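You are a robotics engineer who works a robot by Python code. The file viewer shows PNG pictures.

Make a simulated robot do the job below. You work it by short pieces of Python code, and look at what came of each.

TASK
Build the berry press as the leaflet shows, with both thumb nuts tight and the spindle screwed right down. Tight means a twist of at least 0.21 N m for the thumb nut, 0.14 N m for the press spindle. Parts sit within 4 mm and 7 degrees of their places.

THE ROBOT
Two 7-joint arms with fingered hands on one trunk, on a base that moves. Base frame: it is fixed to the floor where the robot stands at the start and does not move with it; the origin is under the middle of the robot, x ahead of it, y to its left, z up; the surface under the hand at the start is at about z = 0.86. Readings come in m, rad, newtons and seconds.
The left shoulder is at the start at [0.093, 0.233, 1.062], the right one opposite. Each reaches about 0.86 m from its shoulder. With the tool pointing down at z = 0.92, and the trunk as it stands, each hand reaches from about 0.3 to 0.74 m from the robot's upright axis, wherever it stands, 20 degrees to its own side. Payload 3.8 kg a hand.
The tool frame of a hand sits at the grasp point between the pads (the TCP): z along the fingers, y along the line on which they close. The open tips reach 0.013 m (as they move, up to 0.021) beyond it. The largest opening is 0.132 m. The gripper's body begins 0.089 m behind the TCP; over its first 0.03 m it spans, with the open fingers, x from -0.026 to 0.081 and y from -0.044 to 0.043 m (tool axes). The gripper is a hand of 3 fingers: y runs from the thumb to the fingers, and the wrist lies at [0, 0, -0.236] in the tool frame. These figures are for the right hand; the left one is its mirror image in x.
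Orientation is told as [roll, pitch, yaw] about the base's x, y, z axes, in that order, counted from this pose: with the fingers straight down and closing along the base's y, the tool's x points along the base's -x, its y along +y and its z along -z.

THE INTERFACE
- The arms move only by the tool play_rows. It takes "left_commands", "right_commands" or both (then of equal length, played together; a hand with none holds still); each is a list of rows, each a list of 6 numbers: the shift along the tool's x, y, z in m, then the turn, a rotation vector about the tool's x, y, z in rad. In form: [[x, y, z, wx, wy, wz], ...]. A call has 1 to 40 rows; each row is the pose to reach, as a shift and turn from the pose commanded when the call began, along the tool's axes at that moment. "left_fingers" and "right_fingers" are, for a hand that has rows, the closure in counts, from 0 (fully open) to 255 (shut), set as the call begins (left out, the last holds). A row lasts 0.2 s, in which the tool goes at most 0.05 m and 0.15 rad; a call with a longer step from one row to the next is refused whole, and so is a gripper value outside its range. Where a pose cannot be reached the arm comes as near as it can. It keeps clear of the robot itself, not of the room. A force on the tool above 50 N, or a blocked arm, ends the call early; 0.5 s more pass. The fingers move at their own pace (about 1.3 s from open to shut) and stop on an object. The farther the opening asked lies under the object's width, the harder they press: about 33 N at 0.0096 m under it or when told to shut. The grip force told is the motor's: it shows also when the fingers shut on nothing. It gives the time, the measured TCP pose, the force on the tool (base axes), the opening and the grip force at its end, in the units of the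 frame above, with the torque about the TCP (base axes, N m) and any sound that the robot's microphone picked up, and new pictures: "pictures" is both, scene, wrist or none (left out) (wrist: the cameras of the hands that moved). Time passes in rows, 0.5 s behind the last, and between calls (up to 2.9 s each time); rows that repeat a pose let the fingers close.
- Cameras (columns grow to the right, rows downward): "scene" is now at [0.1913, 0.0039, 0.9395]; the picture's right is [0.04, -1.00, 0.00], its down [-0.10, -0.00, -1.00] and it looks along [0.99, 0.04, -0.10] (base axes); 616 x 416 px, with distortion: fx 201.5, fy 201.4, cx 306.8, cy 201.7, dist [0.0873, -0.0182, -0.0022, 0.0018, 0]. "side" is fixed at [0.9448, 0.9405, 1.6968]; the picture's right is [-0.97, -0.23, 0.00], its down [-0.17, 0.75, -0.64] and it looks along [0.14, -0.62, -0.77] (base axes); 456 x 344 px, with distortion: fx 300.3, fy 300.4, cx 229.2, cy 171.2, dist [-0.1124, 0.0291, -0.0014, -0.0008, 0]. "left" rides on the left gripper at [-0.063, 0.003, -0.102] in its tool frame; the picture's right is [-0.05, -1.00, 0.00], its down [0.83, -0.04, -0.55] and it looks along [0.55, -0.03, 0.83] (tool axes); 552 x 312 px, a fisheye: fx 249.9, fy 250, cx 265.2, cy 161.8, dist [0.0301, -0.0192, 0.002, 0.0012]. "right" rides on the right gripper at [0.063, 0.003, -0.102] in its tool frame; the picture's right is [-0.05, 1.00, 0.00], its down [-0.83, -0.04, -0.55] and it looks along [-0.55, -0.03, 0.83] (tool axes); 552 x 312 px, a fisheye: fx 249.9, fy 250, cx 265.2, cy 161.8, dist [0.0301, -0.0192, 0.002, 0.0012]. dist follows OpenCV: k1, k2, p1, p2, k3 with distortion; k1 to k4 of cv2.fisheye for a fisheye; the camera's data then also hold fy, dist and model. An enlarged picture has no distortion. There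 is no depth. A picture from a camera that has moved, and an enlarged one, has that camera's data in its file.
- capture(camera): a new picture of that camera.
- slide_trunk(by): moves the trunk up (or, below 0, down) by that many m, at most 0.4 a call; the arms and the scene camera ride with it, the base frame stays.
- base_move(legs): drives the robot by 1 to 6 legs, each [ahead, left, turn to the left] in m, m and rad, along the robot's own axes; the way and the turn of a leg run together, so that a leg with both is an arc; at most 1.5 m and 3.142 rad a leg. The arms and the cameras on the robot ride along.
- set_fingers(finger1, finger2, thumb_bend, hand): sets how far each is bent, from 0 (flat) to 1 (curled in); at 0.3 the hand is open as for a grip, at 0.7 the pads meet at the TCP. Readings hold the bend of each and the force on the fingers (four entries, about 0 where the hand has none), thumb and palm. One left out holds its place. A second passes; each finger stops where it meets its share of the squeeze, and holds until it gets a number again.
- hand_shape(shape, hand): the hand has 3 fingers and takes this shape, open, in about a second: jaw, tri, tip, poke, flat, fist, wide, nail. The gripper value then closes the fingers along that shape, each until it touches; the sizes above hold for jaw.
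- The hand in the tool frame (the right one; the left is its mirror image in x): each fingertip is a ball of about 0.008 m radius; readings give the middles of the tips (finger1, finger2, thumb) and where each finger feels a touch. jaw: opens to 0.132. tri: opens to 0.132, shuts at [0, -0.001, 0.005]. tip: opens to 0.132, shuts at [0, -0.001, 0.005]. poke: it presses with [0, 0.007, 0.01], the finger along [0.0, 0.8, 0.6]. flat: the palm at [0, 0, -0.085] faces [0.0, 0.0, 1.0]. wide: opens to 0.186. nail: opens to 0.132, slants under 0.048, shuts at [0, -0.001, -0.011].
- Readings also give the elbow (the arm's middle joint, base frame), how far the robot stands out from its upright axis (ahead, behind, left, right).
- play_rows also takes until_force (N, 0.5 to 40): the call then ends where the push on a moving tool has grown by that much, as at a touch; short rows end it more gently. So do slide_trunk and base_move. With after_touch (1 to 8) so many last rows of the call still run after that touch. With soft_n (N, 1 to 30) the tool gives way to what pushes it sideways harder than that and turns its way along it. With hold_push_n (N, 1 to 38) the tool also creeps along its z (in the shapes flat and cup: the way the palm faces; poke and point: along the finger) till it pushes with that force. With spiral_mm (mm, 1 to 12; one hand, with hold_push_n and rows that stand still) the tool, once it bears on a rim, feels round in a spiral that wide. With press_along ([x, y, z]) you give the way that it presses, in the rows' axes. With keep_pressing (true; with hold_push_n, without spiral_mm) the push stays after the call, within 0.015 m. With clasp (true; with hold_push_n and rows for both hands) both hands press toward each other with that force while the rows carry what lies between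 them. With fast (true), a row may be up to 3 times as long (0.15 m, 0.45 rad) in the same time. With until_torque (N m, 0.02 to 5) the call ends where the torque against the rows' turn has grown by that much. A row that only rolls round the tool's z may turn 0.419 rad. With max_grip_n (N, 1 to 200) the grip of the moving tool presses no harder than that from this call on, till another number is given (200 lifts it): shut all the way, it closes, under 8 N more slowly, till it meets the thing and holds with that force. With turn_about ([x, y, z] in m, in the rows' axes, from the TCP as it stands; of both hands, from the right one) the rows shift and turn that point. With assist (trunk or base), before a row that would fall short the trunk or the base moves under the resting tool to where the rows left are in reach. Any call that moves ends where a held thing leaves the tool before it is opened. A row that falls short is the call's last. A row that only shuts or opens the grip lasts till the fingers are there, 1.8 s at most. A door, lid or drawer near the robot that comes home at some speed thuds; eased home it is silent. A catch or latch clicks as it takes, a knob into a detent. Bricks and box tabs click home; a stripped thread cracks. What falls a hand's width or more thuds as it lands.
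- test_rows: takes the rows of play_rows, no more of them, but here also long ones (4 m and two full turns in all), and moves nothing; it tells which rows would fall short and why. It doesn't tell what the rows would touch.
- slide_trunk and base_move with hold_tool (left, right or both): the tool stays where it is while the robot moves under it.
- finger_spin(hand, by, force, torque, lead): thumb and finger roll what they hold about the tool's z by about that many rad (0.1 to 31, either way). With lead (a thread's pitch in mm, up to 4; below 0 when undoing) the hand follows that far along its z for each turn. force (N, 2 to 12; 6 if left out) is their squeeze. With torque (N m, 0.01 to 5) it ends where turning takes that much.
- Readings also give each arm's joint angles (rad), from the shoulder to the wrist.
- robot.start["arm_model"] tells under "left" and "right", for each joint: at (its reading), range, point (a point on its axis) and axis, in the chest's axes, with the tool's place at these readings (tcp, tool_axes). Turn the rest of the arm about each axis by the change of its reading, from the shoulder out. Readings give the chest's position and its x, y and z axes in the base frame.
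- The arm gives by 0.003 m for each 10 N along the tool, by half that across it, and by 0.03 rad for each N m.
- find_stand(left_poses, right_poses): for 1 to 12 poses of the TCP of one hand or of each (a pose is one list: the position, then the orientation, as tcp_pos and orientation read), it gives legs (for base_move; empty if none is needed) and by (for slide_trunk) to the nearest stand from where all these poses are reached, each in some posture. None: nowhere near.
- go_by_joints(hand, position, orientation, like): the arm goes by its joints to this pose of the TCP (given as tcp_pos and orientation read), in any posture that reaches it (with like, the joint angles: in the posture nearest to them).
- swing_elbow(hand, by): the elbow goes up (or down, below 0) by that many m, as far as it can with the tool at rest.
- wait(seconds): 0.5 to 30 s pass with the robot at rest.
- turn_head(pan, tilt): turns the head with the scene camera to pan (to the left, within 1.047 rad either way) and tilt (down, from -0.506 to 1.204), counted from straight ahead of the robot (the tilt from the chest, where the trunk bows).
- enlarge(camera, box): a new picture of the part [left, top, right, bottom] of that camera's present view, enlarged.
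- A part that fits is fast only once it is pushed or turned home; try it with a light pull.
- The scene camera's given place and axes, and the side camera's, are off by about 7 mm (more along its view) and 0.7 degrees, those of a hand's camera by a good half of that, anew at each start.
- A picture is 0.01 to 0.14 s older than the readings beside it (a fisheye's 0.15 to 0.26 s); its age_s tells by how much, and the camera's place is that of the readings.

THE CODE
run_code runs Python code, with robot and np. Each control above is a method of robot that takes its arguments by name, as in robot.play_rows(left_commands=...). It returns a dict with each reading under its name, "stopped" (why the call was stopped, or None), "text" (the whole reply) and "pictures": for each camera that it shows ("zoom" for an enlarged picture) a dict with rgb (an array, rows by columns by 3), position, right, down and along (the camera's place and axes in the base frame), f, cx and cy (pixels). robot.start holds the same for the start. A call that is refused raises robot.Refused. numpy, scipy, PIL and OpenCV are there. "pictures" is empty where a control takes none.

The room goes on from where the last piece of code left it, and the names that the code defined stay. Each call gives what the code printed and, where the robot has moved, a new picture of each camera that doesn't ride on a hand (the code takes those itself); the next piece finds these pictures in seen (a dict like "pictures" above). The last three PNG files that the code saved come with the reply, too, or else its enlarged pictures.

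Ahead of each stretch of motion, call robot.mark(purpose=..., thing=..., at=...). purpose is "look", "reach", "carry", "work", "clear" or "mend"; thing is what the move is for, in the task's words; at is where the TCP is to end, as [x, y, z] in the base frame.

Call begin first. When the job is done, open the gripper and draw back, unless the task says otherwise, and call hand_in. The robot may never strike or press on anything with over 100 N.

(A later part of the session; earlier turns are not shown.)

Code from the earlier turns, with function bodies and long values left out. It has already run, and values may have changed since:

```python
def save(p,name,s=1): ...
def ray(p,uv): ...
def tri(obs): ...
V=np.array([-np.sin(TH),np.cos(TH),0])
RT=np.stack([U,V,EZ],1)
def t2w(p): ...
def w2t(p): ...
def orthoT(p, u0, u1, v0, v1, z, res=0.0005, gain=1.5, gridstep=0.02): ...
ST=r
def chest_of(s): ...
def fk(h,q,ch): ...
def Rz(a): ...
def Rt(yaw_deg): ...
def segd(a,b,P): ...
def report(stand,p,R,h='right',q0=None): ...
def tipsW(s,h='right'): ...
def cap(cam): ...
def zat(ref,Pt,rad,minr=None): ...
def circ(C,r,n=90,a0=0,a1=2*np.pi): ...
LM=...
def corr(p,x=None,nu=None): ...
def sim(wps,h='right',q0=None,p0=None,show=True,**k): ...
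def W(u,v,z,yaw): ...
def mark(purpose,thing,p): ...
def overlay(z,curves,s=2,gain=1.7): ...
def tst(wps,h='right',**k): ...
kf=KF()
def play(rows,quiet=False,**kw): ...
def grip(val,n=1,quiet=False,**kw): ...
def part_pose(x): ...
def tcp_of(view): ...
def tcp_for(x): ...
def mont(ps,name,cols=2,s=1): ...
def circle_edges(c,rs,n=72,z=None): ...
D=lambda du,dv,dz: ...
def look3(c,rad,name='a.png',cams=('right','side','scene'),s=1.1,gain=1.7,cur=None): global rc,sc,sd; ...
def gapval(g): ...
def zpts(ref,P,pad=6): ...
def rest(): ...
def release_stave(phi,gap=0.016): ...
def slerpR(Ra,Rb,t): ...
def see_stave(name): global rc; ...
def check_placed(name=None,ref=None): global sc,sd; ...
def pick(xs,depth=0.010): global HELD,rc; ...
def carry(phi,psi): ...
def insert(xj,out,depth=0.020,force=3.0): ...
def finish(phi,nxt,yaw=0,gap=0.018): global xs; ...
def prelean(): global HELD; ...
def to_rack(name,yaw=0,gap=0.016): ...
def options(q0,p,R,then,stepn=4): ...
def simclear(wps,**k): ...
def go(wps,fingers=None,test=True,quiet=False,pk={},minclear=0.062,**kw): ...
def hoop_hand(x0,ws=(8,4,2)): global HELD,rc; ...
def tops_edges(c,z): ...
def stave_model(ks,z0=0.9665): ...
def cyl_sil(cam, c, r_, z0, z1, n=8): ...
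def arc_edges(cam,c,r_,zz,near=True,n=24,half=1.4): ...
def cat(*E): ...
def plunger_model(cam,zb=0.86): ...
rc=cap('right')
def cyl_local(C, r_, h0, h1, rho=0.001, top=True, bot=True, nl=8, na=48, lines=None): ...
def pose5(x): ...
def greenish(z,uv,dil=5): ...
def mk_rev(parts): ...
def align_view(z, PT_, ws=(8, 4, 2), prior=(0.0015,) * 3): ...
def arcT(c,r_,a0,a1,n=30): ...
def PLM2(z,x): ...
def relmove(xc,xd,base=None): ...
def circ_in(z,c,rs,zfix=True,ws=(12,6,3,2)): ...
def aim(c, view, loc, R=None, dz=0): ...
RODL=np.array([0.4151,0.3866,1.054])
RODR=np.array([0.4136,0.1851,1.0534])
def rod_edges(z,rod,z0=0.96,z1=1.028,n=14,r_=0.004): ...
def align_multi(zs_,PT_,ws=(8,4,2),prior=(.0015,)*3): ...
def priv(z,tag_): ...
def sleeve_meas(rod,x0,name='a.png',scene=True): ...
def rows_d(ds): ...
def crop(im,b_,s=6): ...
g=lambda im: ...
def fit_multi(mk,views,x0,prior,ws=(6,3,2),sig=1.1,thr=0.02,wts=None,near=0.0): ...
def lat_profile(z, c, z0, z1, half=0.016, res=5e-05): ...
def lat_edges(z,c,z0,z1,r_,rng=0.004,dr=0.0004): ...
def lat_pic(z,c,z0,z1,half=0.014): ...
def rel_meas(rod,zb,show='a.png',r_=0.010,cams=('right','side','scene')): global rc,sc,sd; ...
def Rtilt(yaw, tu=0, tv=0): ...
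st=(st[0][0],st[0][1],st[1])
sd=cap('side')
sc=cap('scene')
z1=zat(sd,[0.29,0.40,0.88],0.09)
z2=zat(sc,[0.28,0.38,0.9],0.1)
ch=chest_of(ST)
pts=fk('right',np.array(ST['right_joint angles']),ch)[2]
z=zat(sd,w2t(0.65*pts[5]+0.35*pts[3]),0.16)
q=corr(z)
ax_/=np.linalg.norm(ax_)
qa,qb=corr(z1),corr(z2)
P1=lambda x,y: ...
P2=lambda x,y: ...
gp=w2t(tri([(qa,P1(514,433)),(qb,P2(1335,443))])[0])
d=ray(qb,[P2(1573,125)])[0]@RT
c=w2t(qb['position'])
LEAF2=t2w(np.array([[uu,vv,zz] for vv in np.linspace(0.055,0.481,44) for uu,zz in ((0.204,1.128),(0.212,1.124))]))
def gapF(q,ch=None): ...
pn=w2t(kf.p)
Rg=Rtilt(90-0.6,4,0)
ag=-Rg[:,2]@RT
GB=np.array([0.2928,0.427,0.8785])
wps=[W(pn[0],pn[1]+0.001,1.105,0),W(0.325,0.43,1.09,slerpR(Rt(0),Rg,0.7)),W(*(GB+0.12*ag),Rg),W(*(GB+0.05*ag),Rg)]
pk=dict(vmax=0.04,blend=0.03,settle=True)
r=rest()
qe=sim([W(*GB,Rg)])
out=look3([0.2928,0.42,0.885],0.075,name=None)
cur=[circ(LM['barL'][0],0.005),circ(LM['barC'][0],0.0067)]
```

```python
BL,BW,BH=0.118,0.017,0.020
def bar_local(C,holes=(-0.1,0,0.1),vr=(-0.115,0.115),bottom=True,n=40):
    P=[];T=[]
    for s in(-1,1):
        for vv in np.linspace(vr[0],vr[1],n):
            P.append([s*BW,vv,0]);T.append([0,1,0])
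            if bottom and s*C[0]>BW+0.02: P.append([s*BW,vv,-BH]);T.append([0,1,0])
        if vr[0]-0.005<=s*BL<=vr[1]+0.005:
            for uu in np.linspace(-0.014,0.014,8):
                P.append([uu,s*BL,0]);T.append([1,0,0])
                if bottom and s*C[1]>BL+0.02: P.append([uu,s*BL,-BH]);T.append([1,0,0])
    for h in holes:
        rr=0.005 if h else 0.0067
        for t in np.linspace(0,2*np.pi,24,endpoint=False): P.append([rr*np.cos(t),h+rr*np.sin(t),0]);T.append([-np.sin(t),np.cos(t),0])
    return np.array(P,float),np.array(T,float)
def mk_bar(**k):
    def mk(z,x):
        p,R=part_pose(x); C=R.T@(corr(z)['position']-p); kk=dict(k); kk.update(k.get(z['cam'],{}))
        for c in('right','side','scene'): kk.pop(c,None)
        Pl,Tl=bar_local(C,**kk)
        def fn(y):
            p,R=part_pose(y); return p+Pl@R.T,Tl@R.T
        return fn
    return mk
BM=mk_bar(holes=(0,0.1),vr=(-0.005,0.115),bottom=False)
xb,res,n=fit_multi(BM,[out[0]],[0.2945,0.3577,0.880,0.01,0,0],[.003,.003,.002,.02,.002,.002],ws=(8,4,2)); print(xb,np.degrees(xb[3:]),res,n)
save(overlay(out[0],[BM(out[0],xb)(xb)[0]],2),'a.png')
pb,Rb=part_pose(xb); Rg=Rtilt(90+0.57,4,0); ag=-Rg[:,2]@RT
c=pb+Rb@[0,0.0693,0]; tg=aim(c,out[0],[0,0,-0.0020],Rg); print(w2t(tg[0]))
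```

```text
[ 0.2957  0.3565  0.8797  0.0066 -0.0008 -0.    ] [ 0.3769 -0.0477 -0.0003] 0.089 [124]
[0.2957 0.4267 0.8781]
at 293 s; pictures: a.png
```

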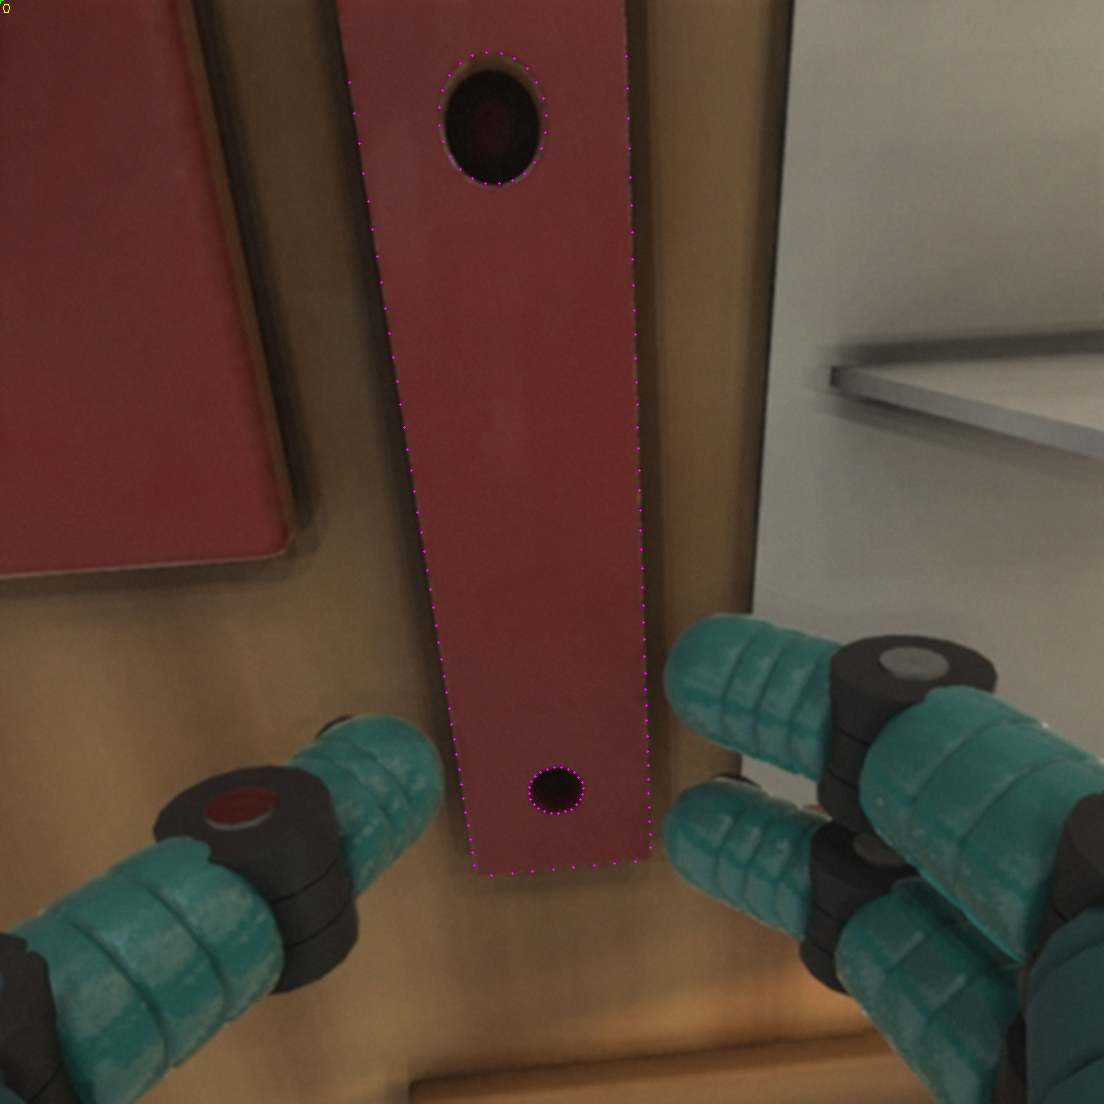

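```python
r=go([(tg[0]+t2w(0.03*ag)-t2w([0,0,0]),Rg),tg],fingers=gapval(0.046),pk=dict(vmax=0.005,blend=0.004,ease=False,settle=True),until_force=4,minclear=0.05)
print(gapF(r['right_joint angles']),r['right_fingertips'],[w2t(p) for p in tipsW(r)])
out=look3([0.2928,0.425,0.885],0.055,name=None)
mont([overlay(o,[],1.3) for o in out],'a.png',3)
```

```text
t=295.4 tcp [0.2947 0.4263 0.879 ] ori [ 4.   0.  90.3] F [ 0.7 -0.  -0.3] Tq [ 0.02  0.03 -0.04] gap 0.046 grip 0.0 elb z 1.252 q7 -2.13 leaf 0.058
   cmdT [0.2956 0.4267 0.8782] innov mm [-1.  -0.5  0.9] mrad [-0.7 -0.8 -4.2]
{'fore': np.float64(0.029), 'hand': np.float64(0.054), 'elbow': np.float64(0.083), 'upper': np.float64(0.078)} [[0.0124, 0.0309, 0.0052], [-0.0115, 0.0307, 0.005], [-0.0006, -0.0313, 0.0036]] [array([0.2635, 0.4137, 0.8759]), array([0.2636, 0.4376, 0.8761]), array([0.3256, 0.427 , 0.8733])]
at 295 s; pictures: scene, side, a.png
```

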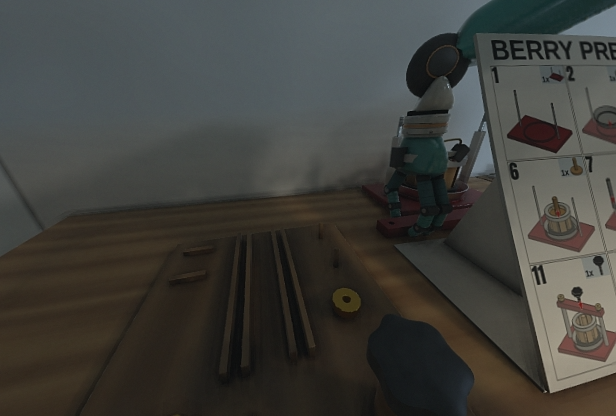

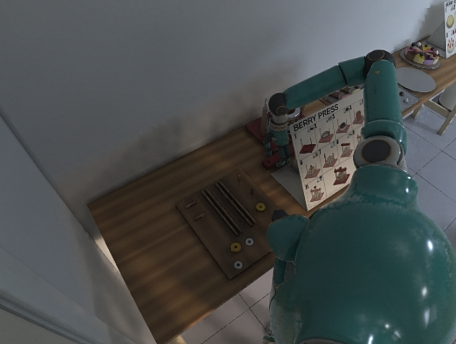

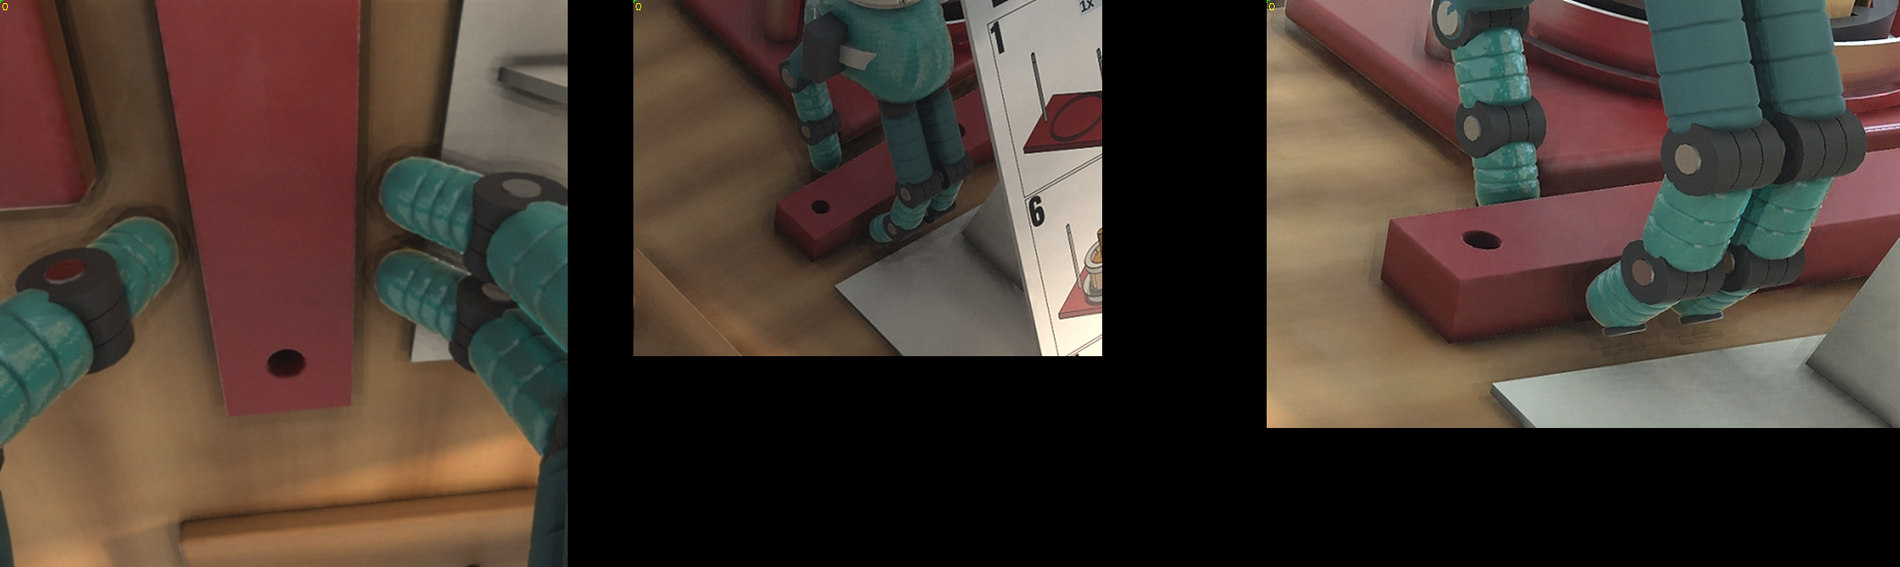

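```python
r=play(rows_d([(-0.0003,0,-0.002)]*2),right_fingers=gapval(0.012),max_grip_n=30); print(r['right_fingertips'],r['right_finger forces'],r['right_touch'])
mark('carry','crossbar',[0.4148,0.355,1.03])
r=go([(kf.p+D(0.001,0,0.02),kf.R.copy())],pk=dict(vmax=0.008,settle=True),minclear=0.05); r=rest(); print(r['right_mean force'],r['right_ft_torque'],r['right_fingertips'],r['right_finger forces'],r['right_touch'])
out=look3([0.2935,0.40,0.895],0.085,name=None)
mont([overlay(o,[],1.3) for o in out],'a.png',3)
```

```text
t=296.2 tcp [0.2934 0.4261 0.8771] ori [ 3.8  0.1 90.4] F [ 0.1 -0.7 -0.1] Tq [ 0.06 -0.02 -0.01] gap 0.0293 grip 29.8 elb z 1.254 q7 -2.13 leaf 0.057
   cmdT [0.2951 0.4266 0.8764] innov mm [-1.8 -0.6  0.9] mrad [-2.6 -2.8 -1.7]
[[0.0122, 0.0218, 0.0056], [-0.012, 0.0216, 0.0049], [-0.0002, -0.0237, 0.0043]] [7.7, 7.6, 0.0, 0.0, 15.4, 0.1] [[0.0111, 0.0168, 0.0049], [-0.0117, 0.0175, 0.0047], [-0.0001, -0.017, 0.0036]]
t=297.3 tcp [0.294  0.4261 0.8986] ori [ 3.7 -0.2 90.3] F [-0.5 -0.6 -4.1] Tq [ 0.2  -0.02  0.  ] gap 0.0301 grip 30.7 elb z 1.262 q7 -2.15 leaf 0.067
   cmdT [0.2959 0.4266 0.8969] innov mm [-2.  -0.4  3.5] mrad [ 2.8 -4.5 -3.6]
[0.22, 0.07, -3.68] [0.14, -0.11, -0.02] [[0.0122, 0.0218, 0.0056], [-0.0123, 0.0221, 0.0034], [0.0002, -0.0215, 0.0029]] [13.0, 15.6, 0.0, 0.0, 28.7, 0.0] [[0.0117, 0.0173, 0.0057], [-0.0111, 0.0171, 0.0042], [0.0001, -0.0178, 0.0037]]
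at 298 s; pictures: scene, side, a.png
```

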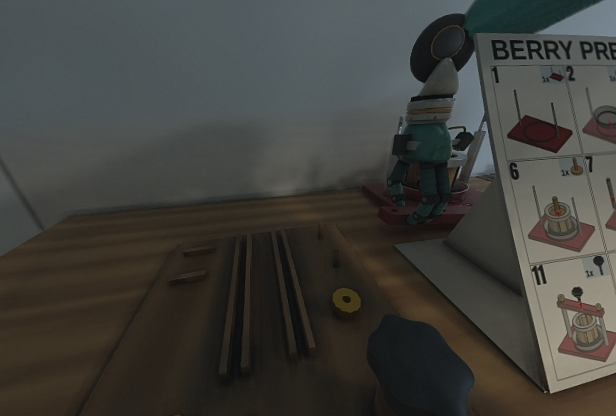

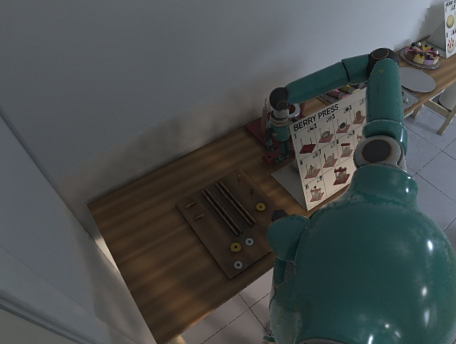

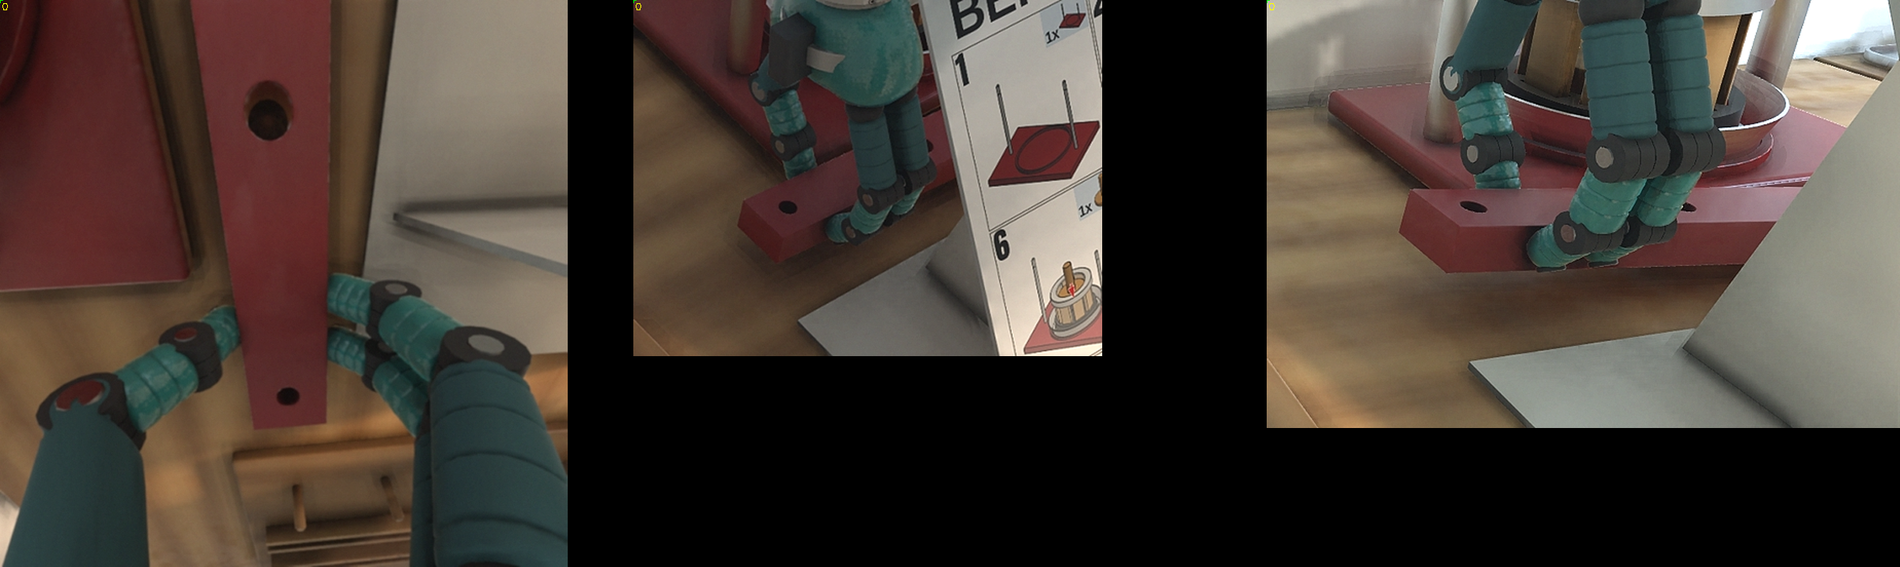

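```python
zbd=zat(sd,[0.30,0.55,0.865],0.06); save(orthoT(corr(zbd),0.24,0.36,0.50,0.62,0.869,res=0.0002,gain=2,gridstep=0.01),'b.png')
mark('work','crossbar',[0.2935,0.4965,0.877])
pA=kf.p.copy(); RA=kf.R.copy(); ev=Rz(np.radians(0.5))@V
wps=[(pA+0.02*ev+[0,0,-0.013],RA),(pA+0.064*ev+[0,0,-0.016],RA),(pA+0.0700*ev+D(-0.001,0,-0.0205),RA)]
r=go(wps,pk=dict(vmax=0.013,blend=0.01,settle=True),minclear=0.05)
r=grip(gapval(0.046))
out=look3([0.2935,0.47,0.885],0.085,name=None)
BM=mk_bar(holes=(0,0.1),vr=(-0.005,0.115),bottom=False)
xb,res,n=fit_multi(BM,[out[0]],[0.2935,0.4277,0.880,0.01,0,0],[.004,.004,.002,.03,.002,.002],ws=(14,8,4,2)); print(xb,np.degrees(xb[3:]),res,n,w2t(tcp_of(rc)[0]))
mont([overlay(o,[BM(out[0],xb)(xb)[0]] if o['cam']=='right' else [],1.3) for o in out],'a.png',3)
```

```text
t=300.1 tcp [0.2928 0.4952 0.8773] ori [ 4.   0.1 90.7] F [-0.  -0.7 -2.7] Tq [-0.1  -0.01  0.03] gap 0.0301 grip 30.0 elb z 1.238 q7 -1.95 leaf 0.063
   cmdT [0.294  0.4964 0.8769] innov mm [-1.4 -1.2  1.4] mrad [-1.9  0.3  4.2]
grip: stop None gap 0.046 N 0.0 tips [[0.0117, 0.0312, 0.005], [-0.0116, 0.0311, 0.0046], [0.0002, -0.0313, 0.004]] ff [0.1, 0.0, 0.0, 0.1, 0.1, 0.0] bend [0.56, 0.56, 0.56] F [ 0.4 -0.2 -0.2]
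[ 0.2926  0.4259  0.8793  0.0176 -0.0018 -0.0001] [ 1.0094 -0.1053 -0.0042] 0.122 [121] [0.2909 0.4948 0.8759]
at 301 s; pictures: scene, side, b.png, a.png
```

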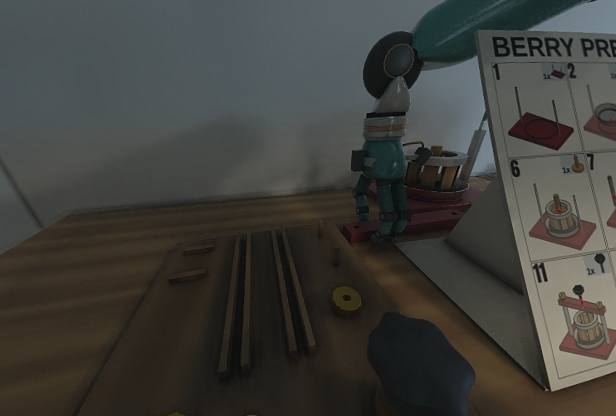

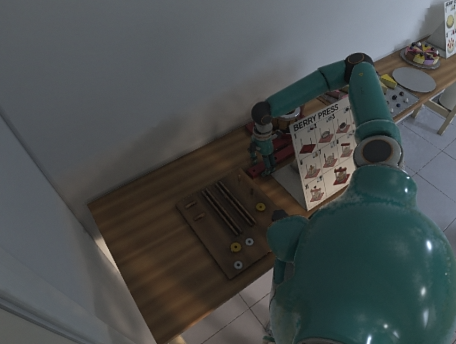

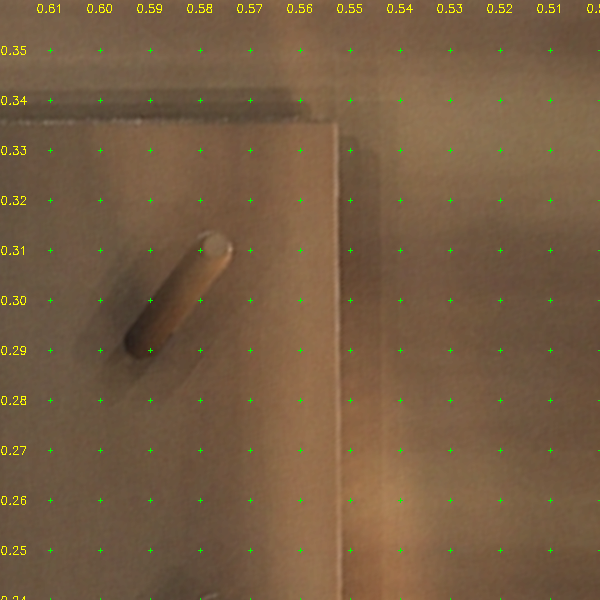

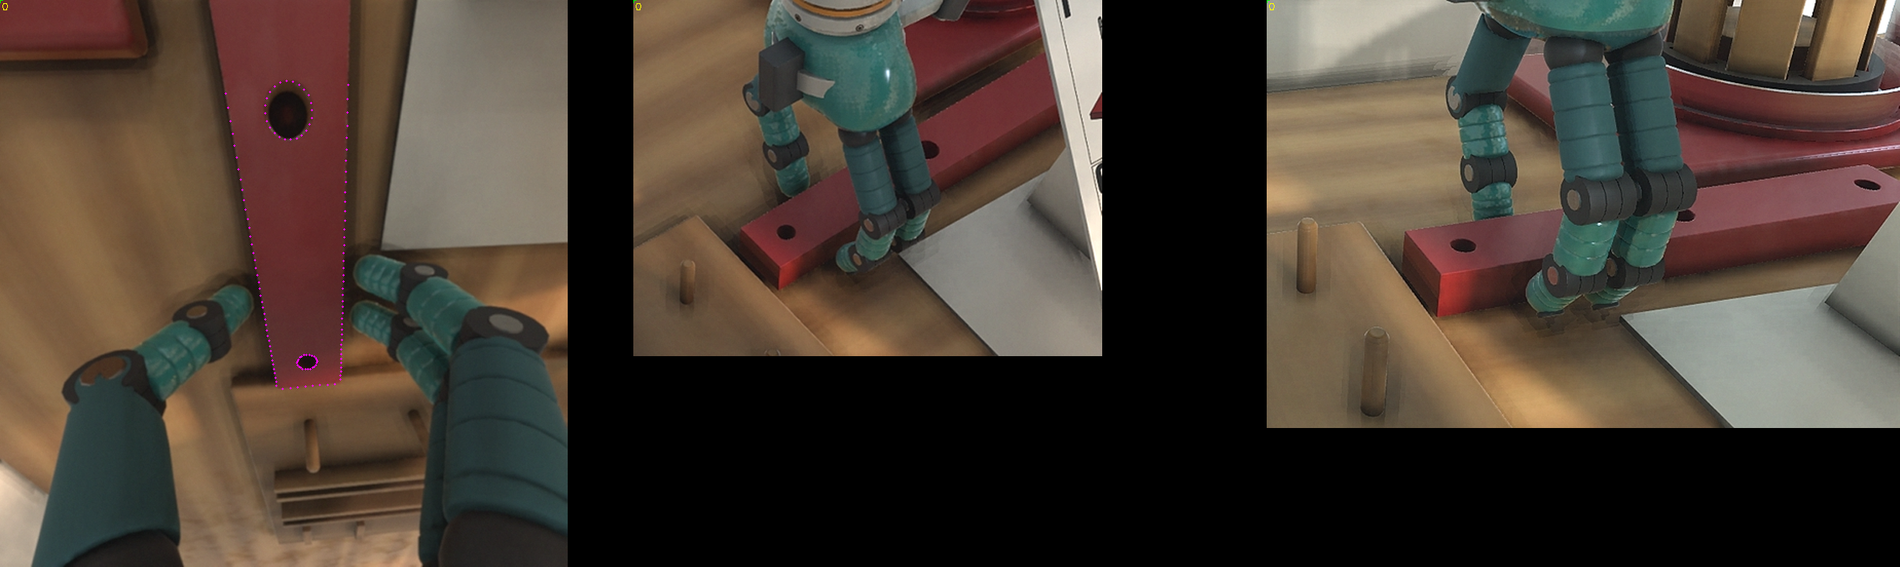

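```python
pb,Rb=part_pose(xb); Rg=Rtilt(90+np.degrees(xb[3]),4,0)
tg=aim(pb,out[0],[0,0,-0.0035],Rg); print(w2t(tg[0]))
mark('reach','crossbar',w2t(tg[0]))
r=go([(kf.p+0.2*(tg[0]-kf.p)+[0,0,0.004],Rg),(tg[0]+[0,0,0.003],Rg)],pk=dict(vmax=0.018,blend=0.005,settle=True),minclear=0.05)
print(gapF(r['right_joint angles']))
r=play(rows_d([(0,0,-0.003)]*2),right_fingers=gapval(0.012),max_grip_n=28); print(r['right_fingertips'],r['right_finger forces'],r['right_touch'])
out=look3([0.2935,0.44,0.885],0.085,name=None)
BM=mk_bar(holes=(0,0.1),vr=(-0.06,0.115),bottom=False)
xb,res,n=fit_multi(BM,[out[0]],xb,[.004,.004,.002,.03,.02,.02],ws=(14,8,4,2)); pv,Rv=tcp_of(rc); print(xb,np.degrees(xb[3:]),res,n,'in tool',Rv.T@(part_pose(xb)[0]-pv))
mont([overlay(o,[BM(out[0],xb)(xb)[0]] if o['cam']=='right' else [],1.3) for o in out],'a.png',3)
```

```text
[0.2952 0.4273 0.8769]
t=302.9 tcp [0.2945 0.4263 0.8793] ori [ 3.9 -0.1 91.2] F [ 0.2  0.8 -0.7] Tq [-0.03  0.    0.03] gap 0.0459 grip 0.1 elb z 1.255 q7 -2.15 leaf 0.059
   cmdT [0.2952 0.4272 0.8798] innov mm [-0.7 -1.  -0.6] mrad [ 0.8 -1.8  3.1]
{'fore': np.float64(0.03), 'hand': np.float64(0.054), 'elbow': np.float64(0.084), 'upper': np.float64(0.079)}
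t=304.3 tcp [0.2949 0.4256 0.8761] ori [ 4.  -0.2 91.1] F [-0.6 -0.1 -0.3] Tq [-0.06  0.02  0.  ] gap 0.0287 grip 28.0 elb z 1.254 q7 -2.15 leaf 0.057
   cmdT [0.2952 0.4271 0.8767] innov mm [-0.3 -1.7 -0.7] mrad [1.7 0.5 1.7]
[[0.0116, 0.0232, 0.0048], [-0.0119, 0.0231, 0.0053], [-0.0006, -0.0214, 0.0027]] [13.9, 13.5, 0.1, 0.0, 26.6, 0.0] [[0.012, 0.018, 0.0056], [-0.0128, 0.0184, 0.0045], [0.0003, -0.0167, 0.0037]]
[ 0.2934  0.4244  0.8802  0.0169 -0.0059 -0.0049] [ 0.9683 -0.3402 -0.2784] 0.113 [127] in tool [-0.0003  0.0003 -0.0044]
at 304 s; pictures: scene, side, a.png
```

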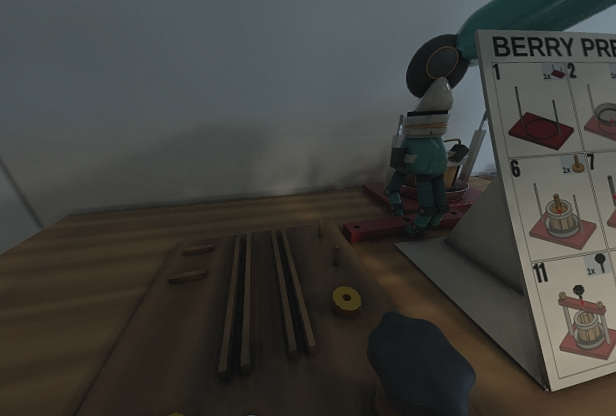

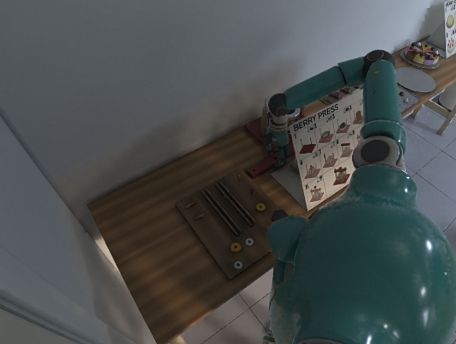

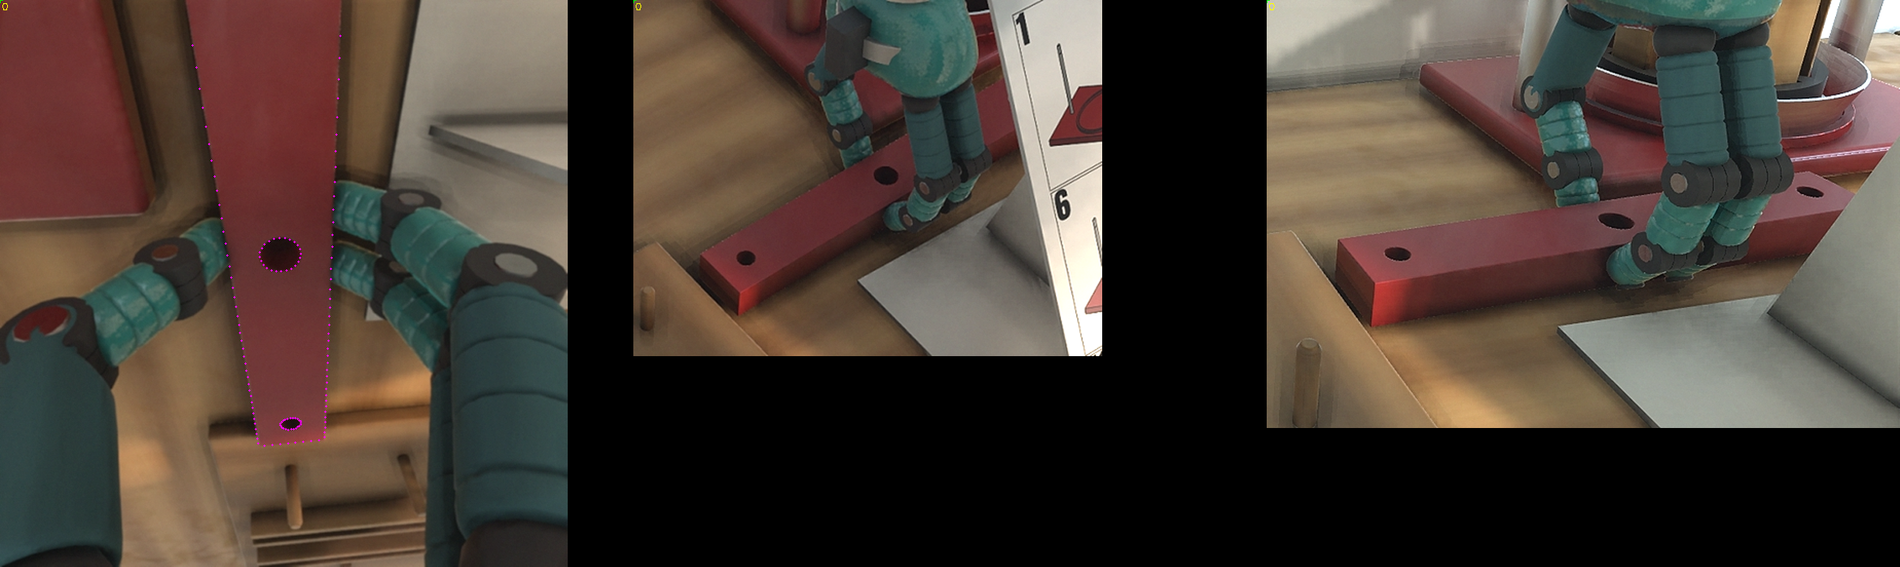

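```python
HELD=(Rv.T@(part_pose(xb)[0]-pv),Rv.T@part_pose(xb)[1])
yawB=-np.arctan2(RODL[0]-RODR[0],RODL[1]-RODR[1]); CB=(RODL+RODR)/2; print(CB,np.degrees(yawB))
xb0=xb.copy(); xb0[4:]=0; HELD=(HELD[0],Rv.T@part_pose(xb0)[1])
mark('carry','crossbar',[CB[0],CB[1],1.03])
pA=kf.p.copy(); RA=kf.R.copy()
hv=tcp_for([CB[0],CB[1],1.054+0.020+0.008,yawB,0,0])
wps=[(pA+D(0.006,0,0.10),RA),(pA+D(0.025,-0.03,0.225),RA),(hv[0]+[0,0,0.025],hv[1]),hv]
pk=dict(vmax=0.035,blend=0.025,settle=True); sim(wps,**pk)
r=go(wps,pk=pk,minclear=0.05); r=rest(); print(r['right_mean force'],r['right_ft_torque'],r['right_touch'])
out=look3([CB[0],CB[1],1.06],0.13,name=None)
mont([overlay(o,[],1.3) for o in out],'a.png',3)
o2=look3([RODL[0],RODL[1],1.06],0.03,name=None); zR=zat(sd,[RODR[0],RODR[1],1.06],0.03); zRc=zat(sc,[RODR[0],RODR[1],1.06],0.03)
mont([overlay(o,[],1.3) for o in o2+[zR,zRc]],'b.png',3)
```

```text
[0.4143 0.2858 1.0537] -0.42651157211427954
sim: min clear 0.068 end clear 0.164 maxerr 0.0000 elbow z 1.287 [ 1.48  1.8  -1.34  1.32  1.87 -1.7  -2.8 ]
t=308.0 tcp [0.415  0.2871 1.0757] ori [ 4.1 -0.2 89.9] F [ 1.  -0.5 -4.5] Tq [-0.03 -0.01  0.01] gap 0.0287 grip 28.3 elb z 1.288 q7 -2.80 leaf 0.164
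   cmdT [0.4145 0.2857 1.0775] innov mm [ 0.6  1.7 -0.5] mrad [2.8 2.1 1.7]
[-0.03, -0.16, -4.11] [-0.01, 0.01, 0.0] [[0.0128, 0.0164, 0.0051], [-0.0121, 0.0169, 0.0048], [-0.0002, -0.0166, 0.0036]]
at 309 s; pictures: scene, side, a.png, b.png
```

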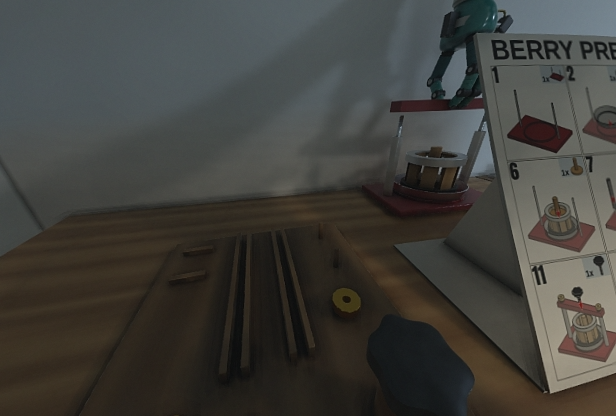

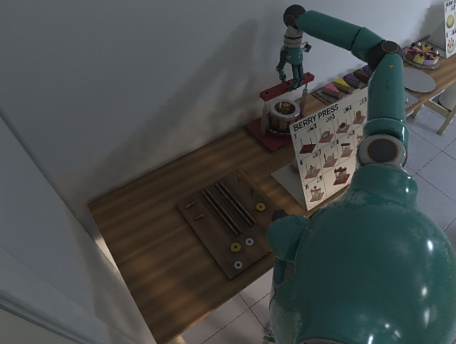

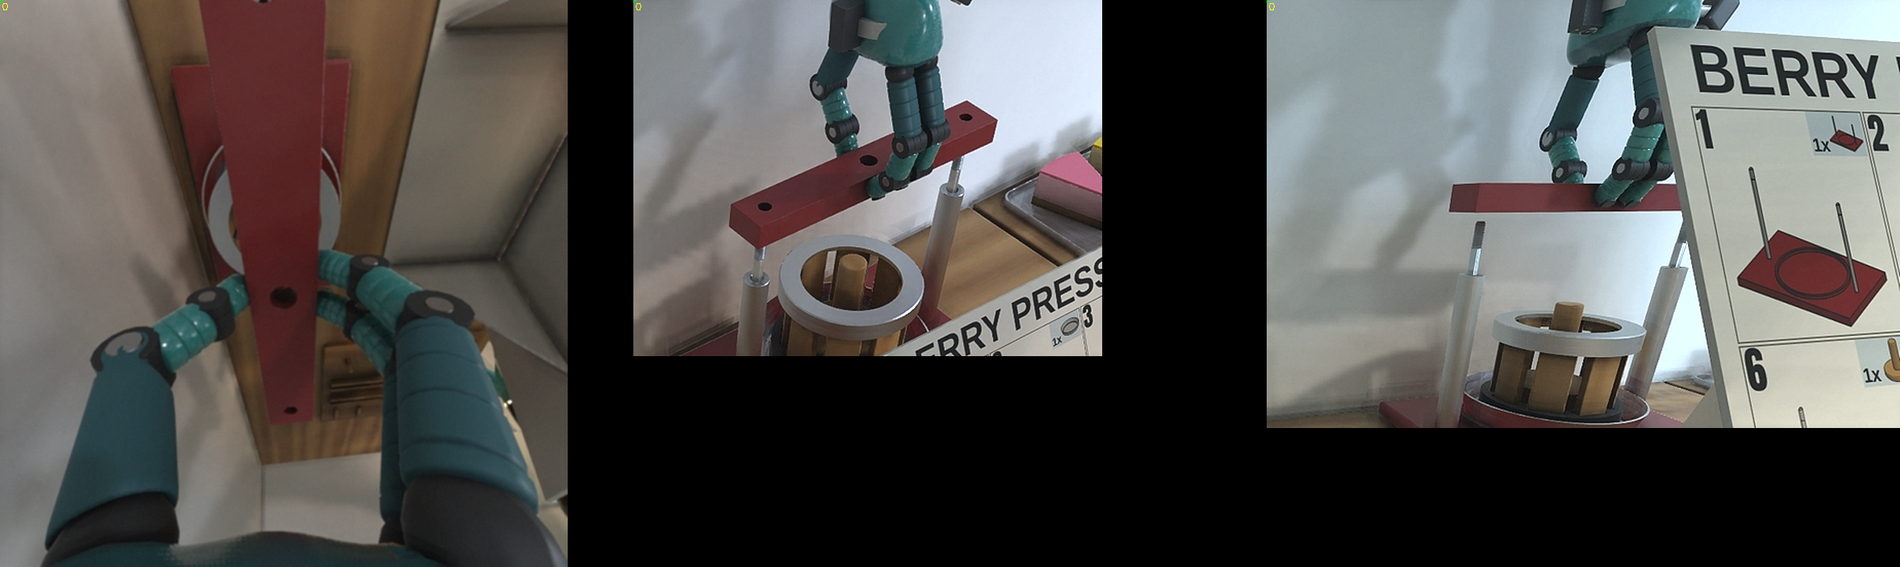

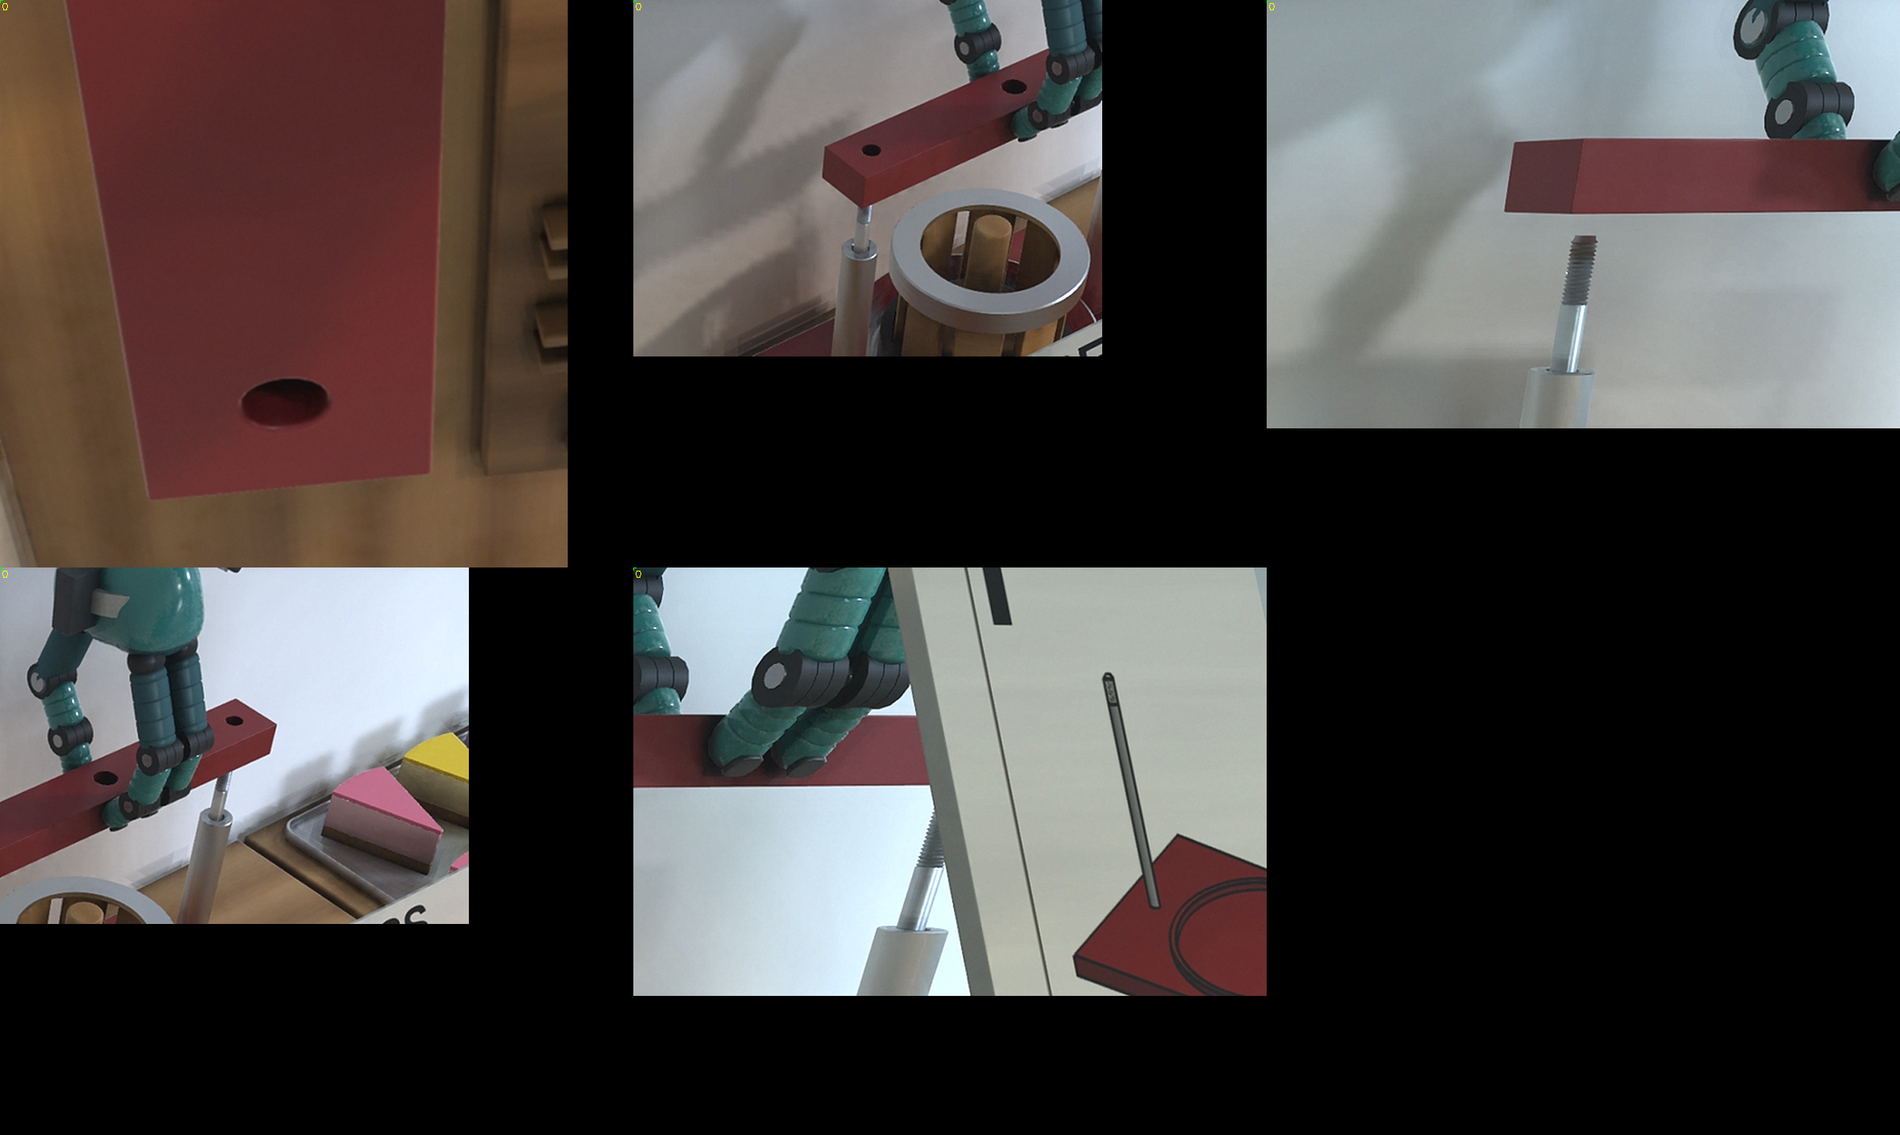

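```python
def bar_side_local(C,vis):
    P,T=bar_local(C,holes=(-0.1,0,0.1) if C[2]>0.1 else (),vr=(-0.115,0.115),n=60)
    E=[(P,T)]
    # upright corner edges
    for su,sv in((1,1),(-1,1),(-1,-1)):
        E.append((np.array([[su*BW,sv*BL,-h] for h in np.linspace(0.002,0.018,6)]),np.tile([0,0,1.],(6,1))))
    P,T=cat(*E); k=vis(P,T); return P[k],T[k]
def mk_bar2(z,x):
    p,R=part_pose(x); C=R.T@(corr(z)['position']-p)
    if z['cam']=='right': Pl,Tl=bar_local(C,holes=(0,0.1),vr=(-0.09,0.115),bottom=False)
    elif z['cam']=='side': Pl,Tl=bar_side_local(C,lambda P,T:((P[:,1]>0.045)|(P[:,1]<-0.075)|(np.hypot(P[:,0],P[:,1])<0.007)))
    else: Pl,Tl=bar_side_local(C,lambda P,T:(P[:,1]>0.035)&~((P[:,0]>0.016)&(np.abs(T[:,1])>0.5))|((P[:,2]<-0.019)&(P[:,1]>-0.06)&(P[:,0]<0)))
    def fn(y):
        p,R=part_pose(y); return p+Pl@R.T,Tl@R.T
    return fn
def bar_meas(x0,show=True):
    global rc,sd,sc,VB
    rc,sd,sc=cap('right'),cap('side'),cap('scene'); zz=x0[2]-0.025
    VB=[zat(sd,[RODL[0],RODL[1]-0.01,zz],0.03),zat(sd,[RODR[0],RODR[1]+0.01,zz],0.03),zat(sc,[RODL[0],RODL[1]-0.03,zz],0.03),zat(sc,[RODR[0],RODR[1]+0.05,zz],0.03)]
    x,res,n=fit_multi(mk_bar2,VB,x0,[.004,.004,.004,.03,.03,.03],ws=(10,5,2)); p,R=part_pose(x)
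    print('bar',x[:3],np.degrees(x[3:]).round(2),res,n); hs=[w2t(p+R@[0,s*0.1,-BH]) for s in(1,-1)]; print('hole bottoms',hs)
    if show: mont([overlay(z,[mk_bar2(z,x)(x)[0]],1.7 if z['cam']=='side' else 1.4) for z in VB],'a.png',2)
    return x,hs
xb,hs=bar_meas([0.415,0.287,1.0805,0,0,0])
# rods in the same views
def mk_rod(zs_):
    def mk(z,x):
        cam=corr(z)['position']
        def fn(y):
            E=[cyl_sil(cam,y[:2],0.004,1.018,1.031,8),arc_edges(cam,y[:2],0.004,y[2],True,9,0.9)]
            if z['cam']=='scene': E.append(cyl_sil(cam,y[:2],0.0036,1.036,1.044,5))
            return cat(*E)
        return fn
    return mk
RD=[]
for rod,vs in((RODL,[VB[0],VB[2]]),(RODR,[VB[1],VB[3]])):
    o=fit_multi(mk_rod(vs),vs,[rod[0],rod[1],1.034],[.002]*3,ws=(4,2,1.5)); print('rod',o); RD.append(o[0])
    o=fit_multi(lambda z,x:(lambda y:circle_edges(y,[0.0099],40)),vs,[rod[0],rod[1],1.0138],[.002]*3,ws=(4,2,1.5)); print('   sleeve top',o)
print('spacing',np.linalg.norm(RD[0][:2]-RD[1][:2]),'off mm',[((h-r_)[:2]*1000).round(2) for h,r_ in zip(hs,RD)])
mont([lat_pic(z,rod,1.005,1.09,0.02) for z,rod in ((VB[0],RODL),(VB[2],RODL),(VB[1],RODR),(VB[3],RODR))],'b.png',4)
```

```text
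bar [0.4141 0.2874 1.08  ] [-0.19  0.15  0.4 ] 0.162 [129, 122, 83, 47]
hole bottoms [array([0.4143, 0.3874, 1.0602]), array([0.4137, 0.1874, 1.0597])]
rod (array([0.4158, 0.3861, 1.0338]), 0.159, [25, 26])
   sleeve top (array([0.4164, 0.3863, 1.0137]), 0.232, [37, 26])
rod (array([0.4132, 0.1855, 1.034 ]), 0.113, [22, 29])
   sleeve top (array([0.4124, 0.1853, 1.0138]), 0.267, [37, 31])
spacing 0.20055070505828437 off mm [array([-1.51,  1.4 ]), array([0.5 , 1.93])]
at 309 s; pictures: a.png, b.png
```

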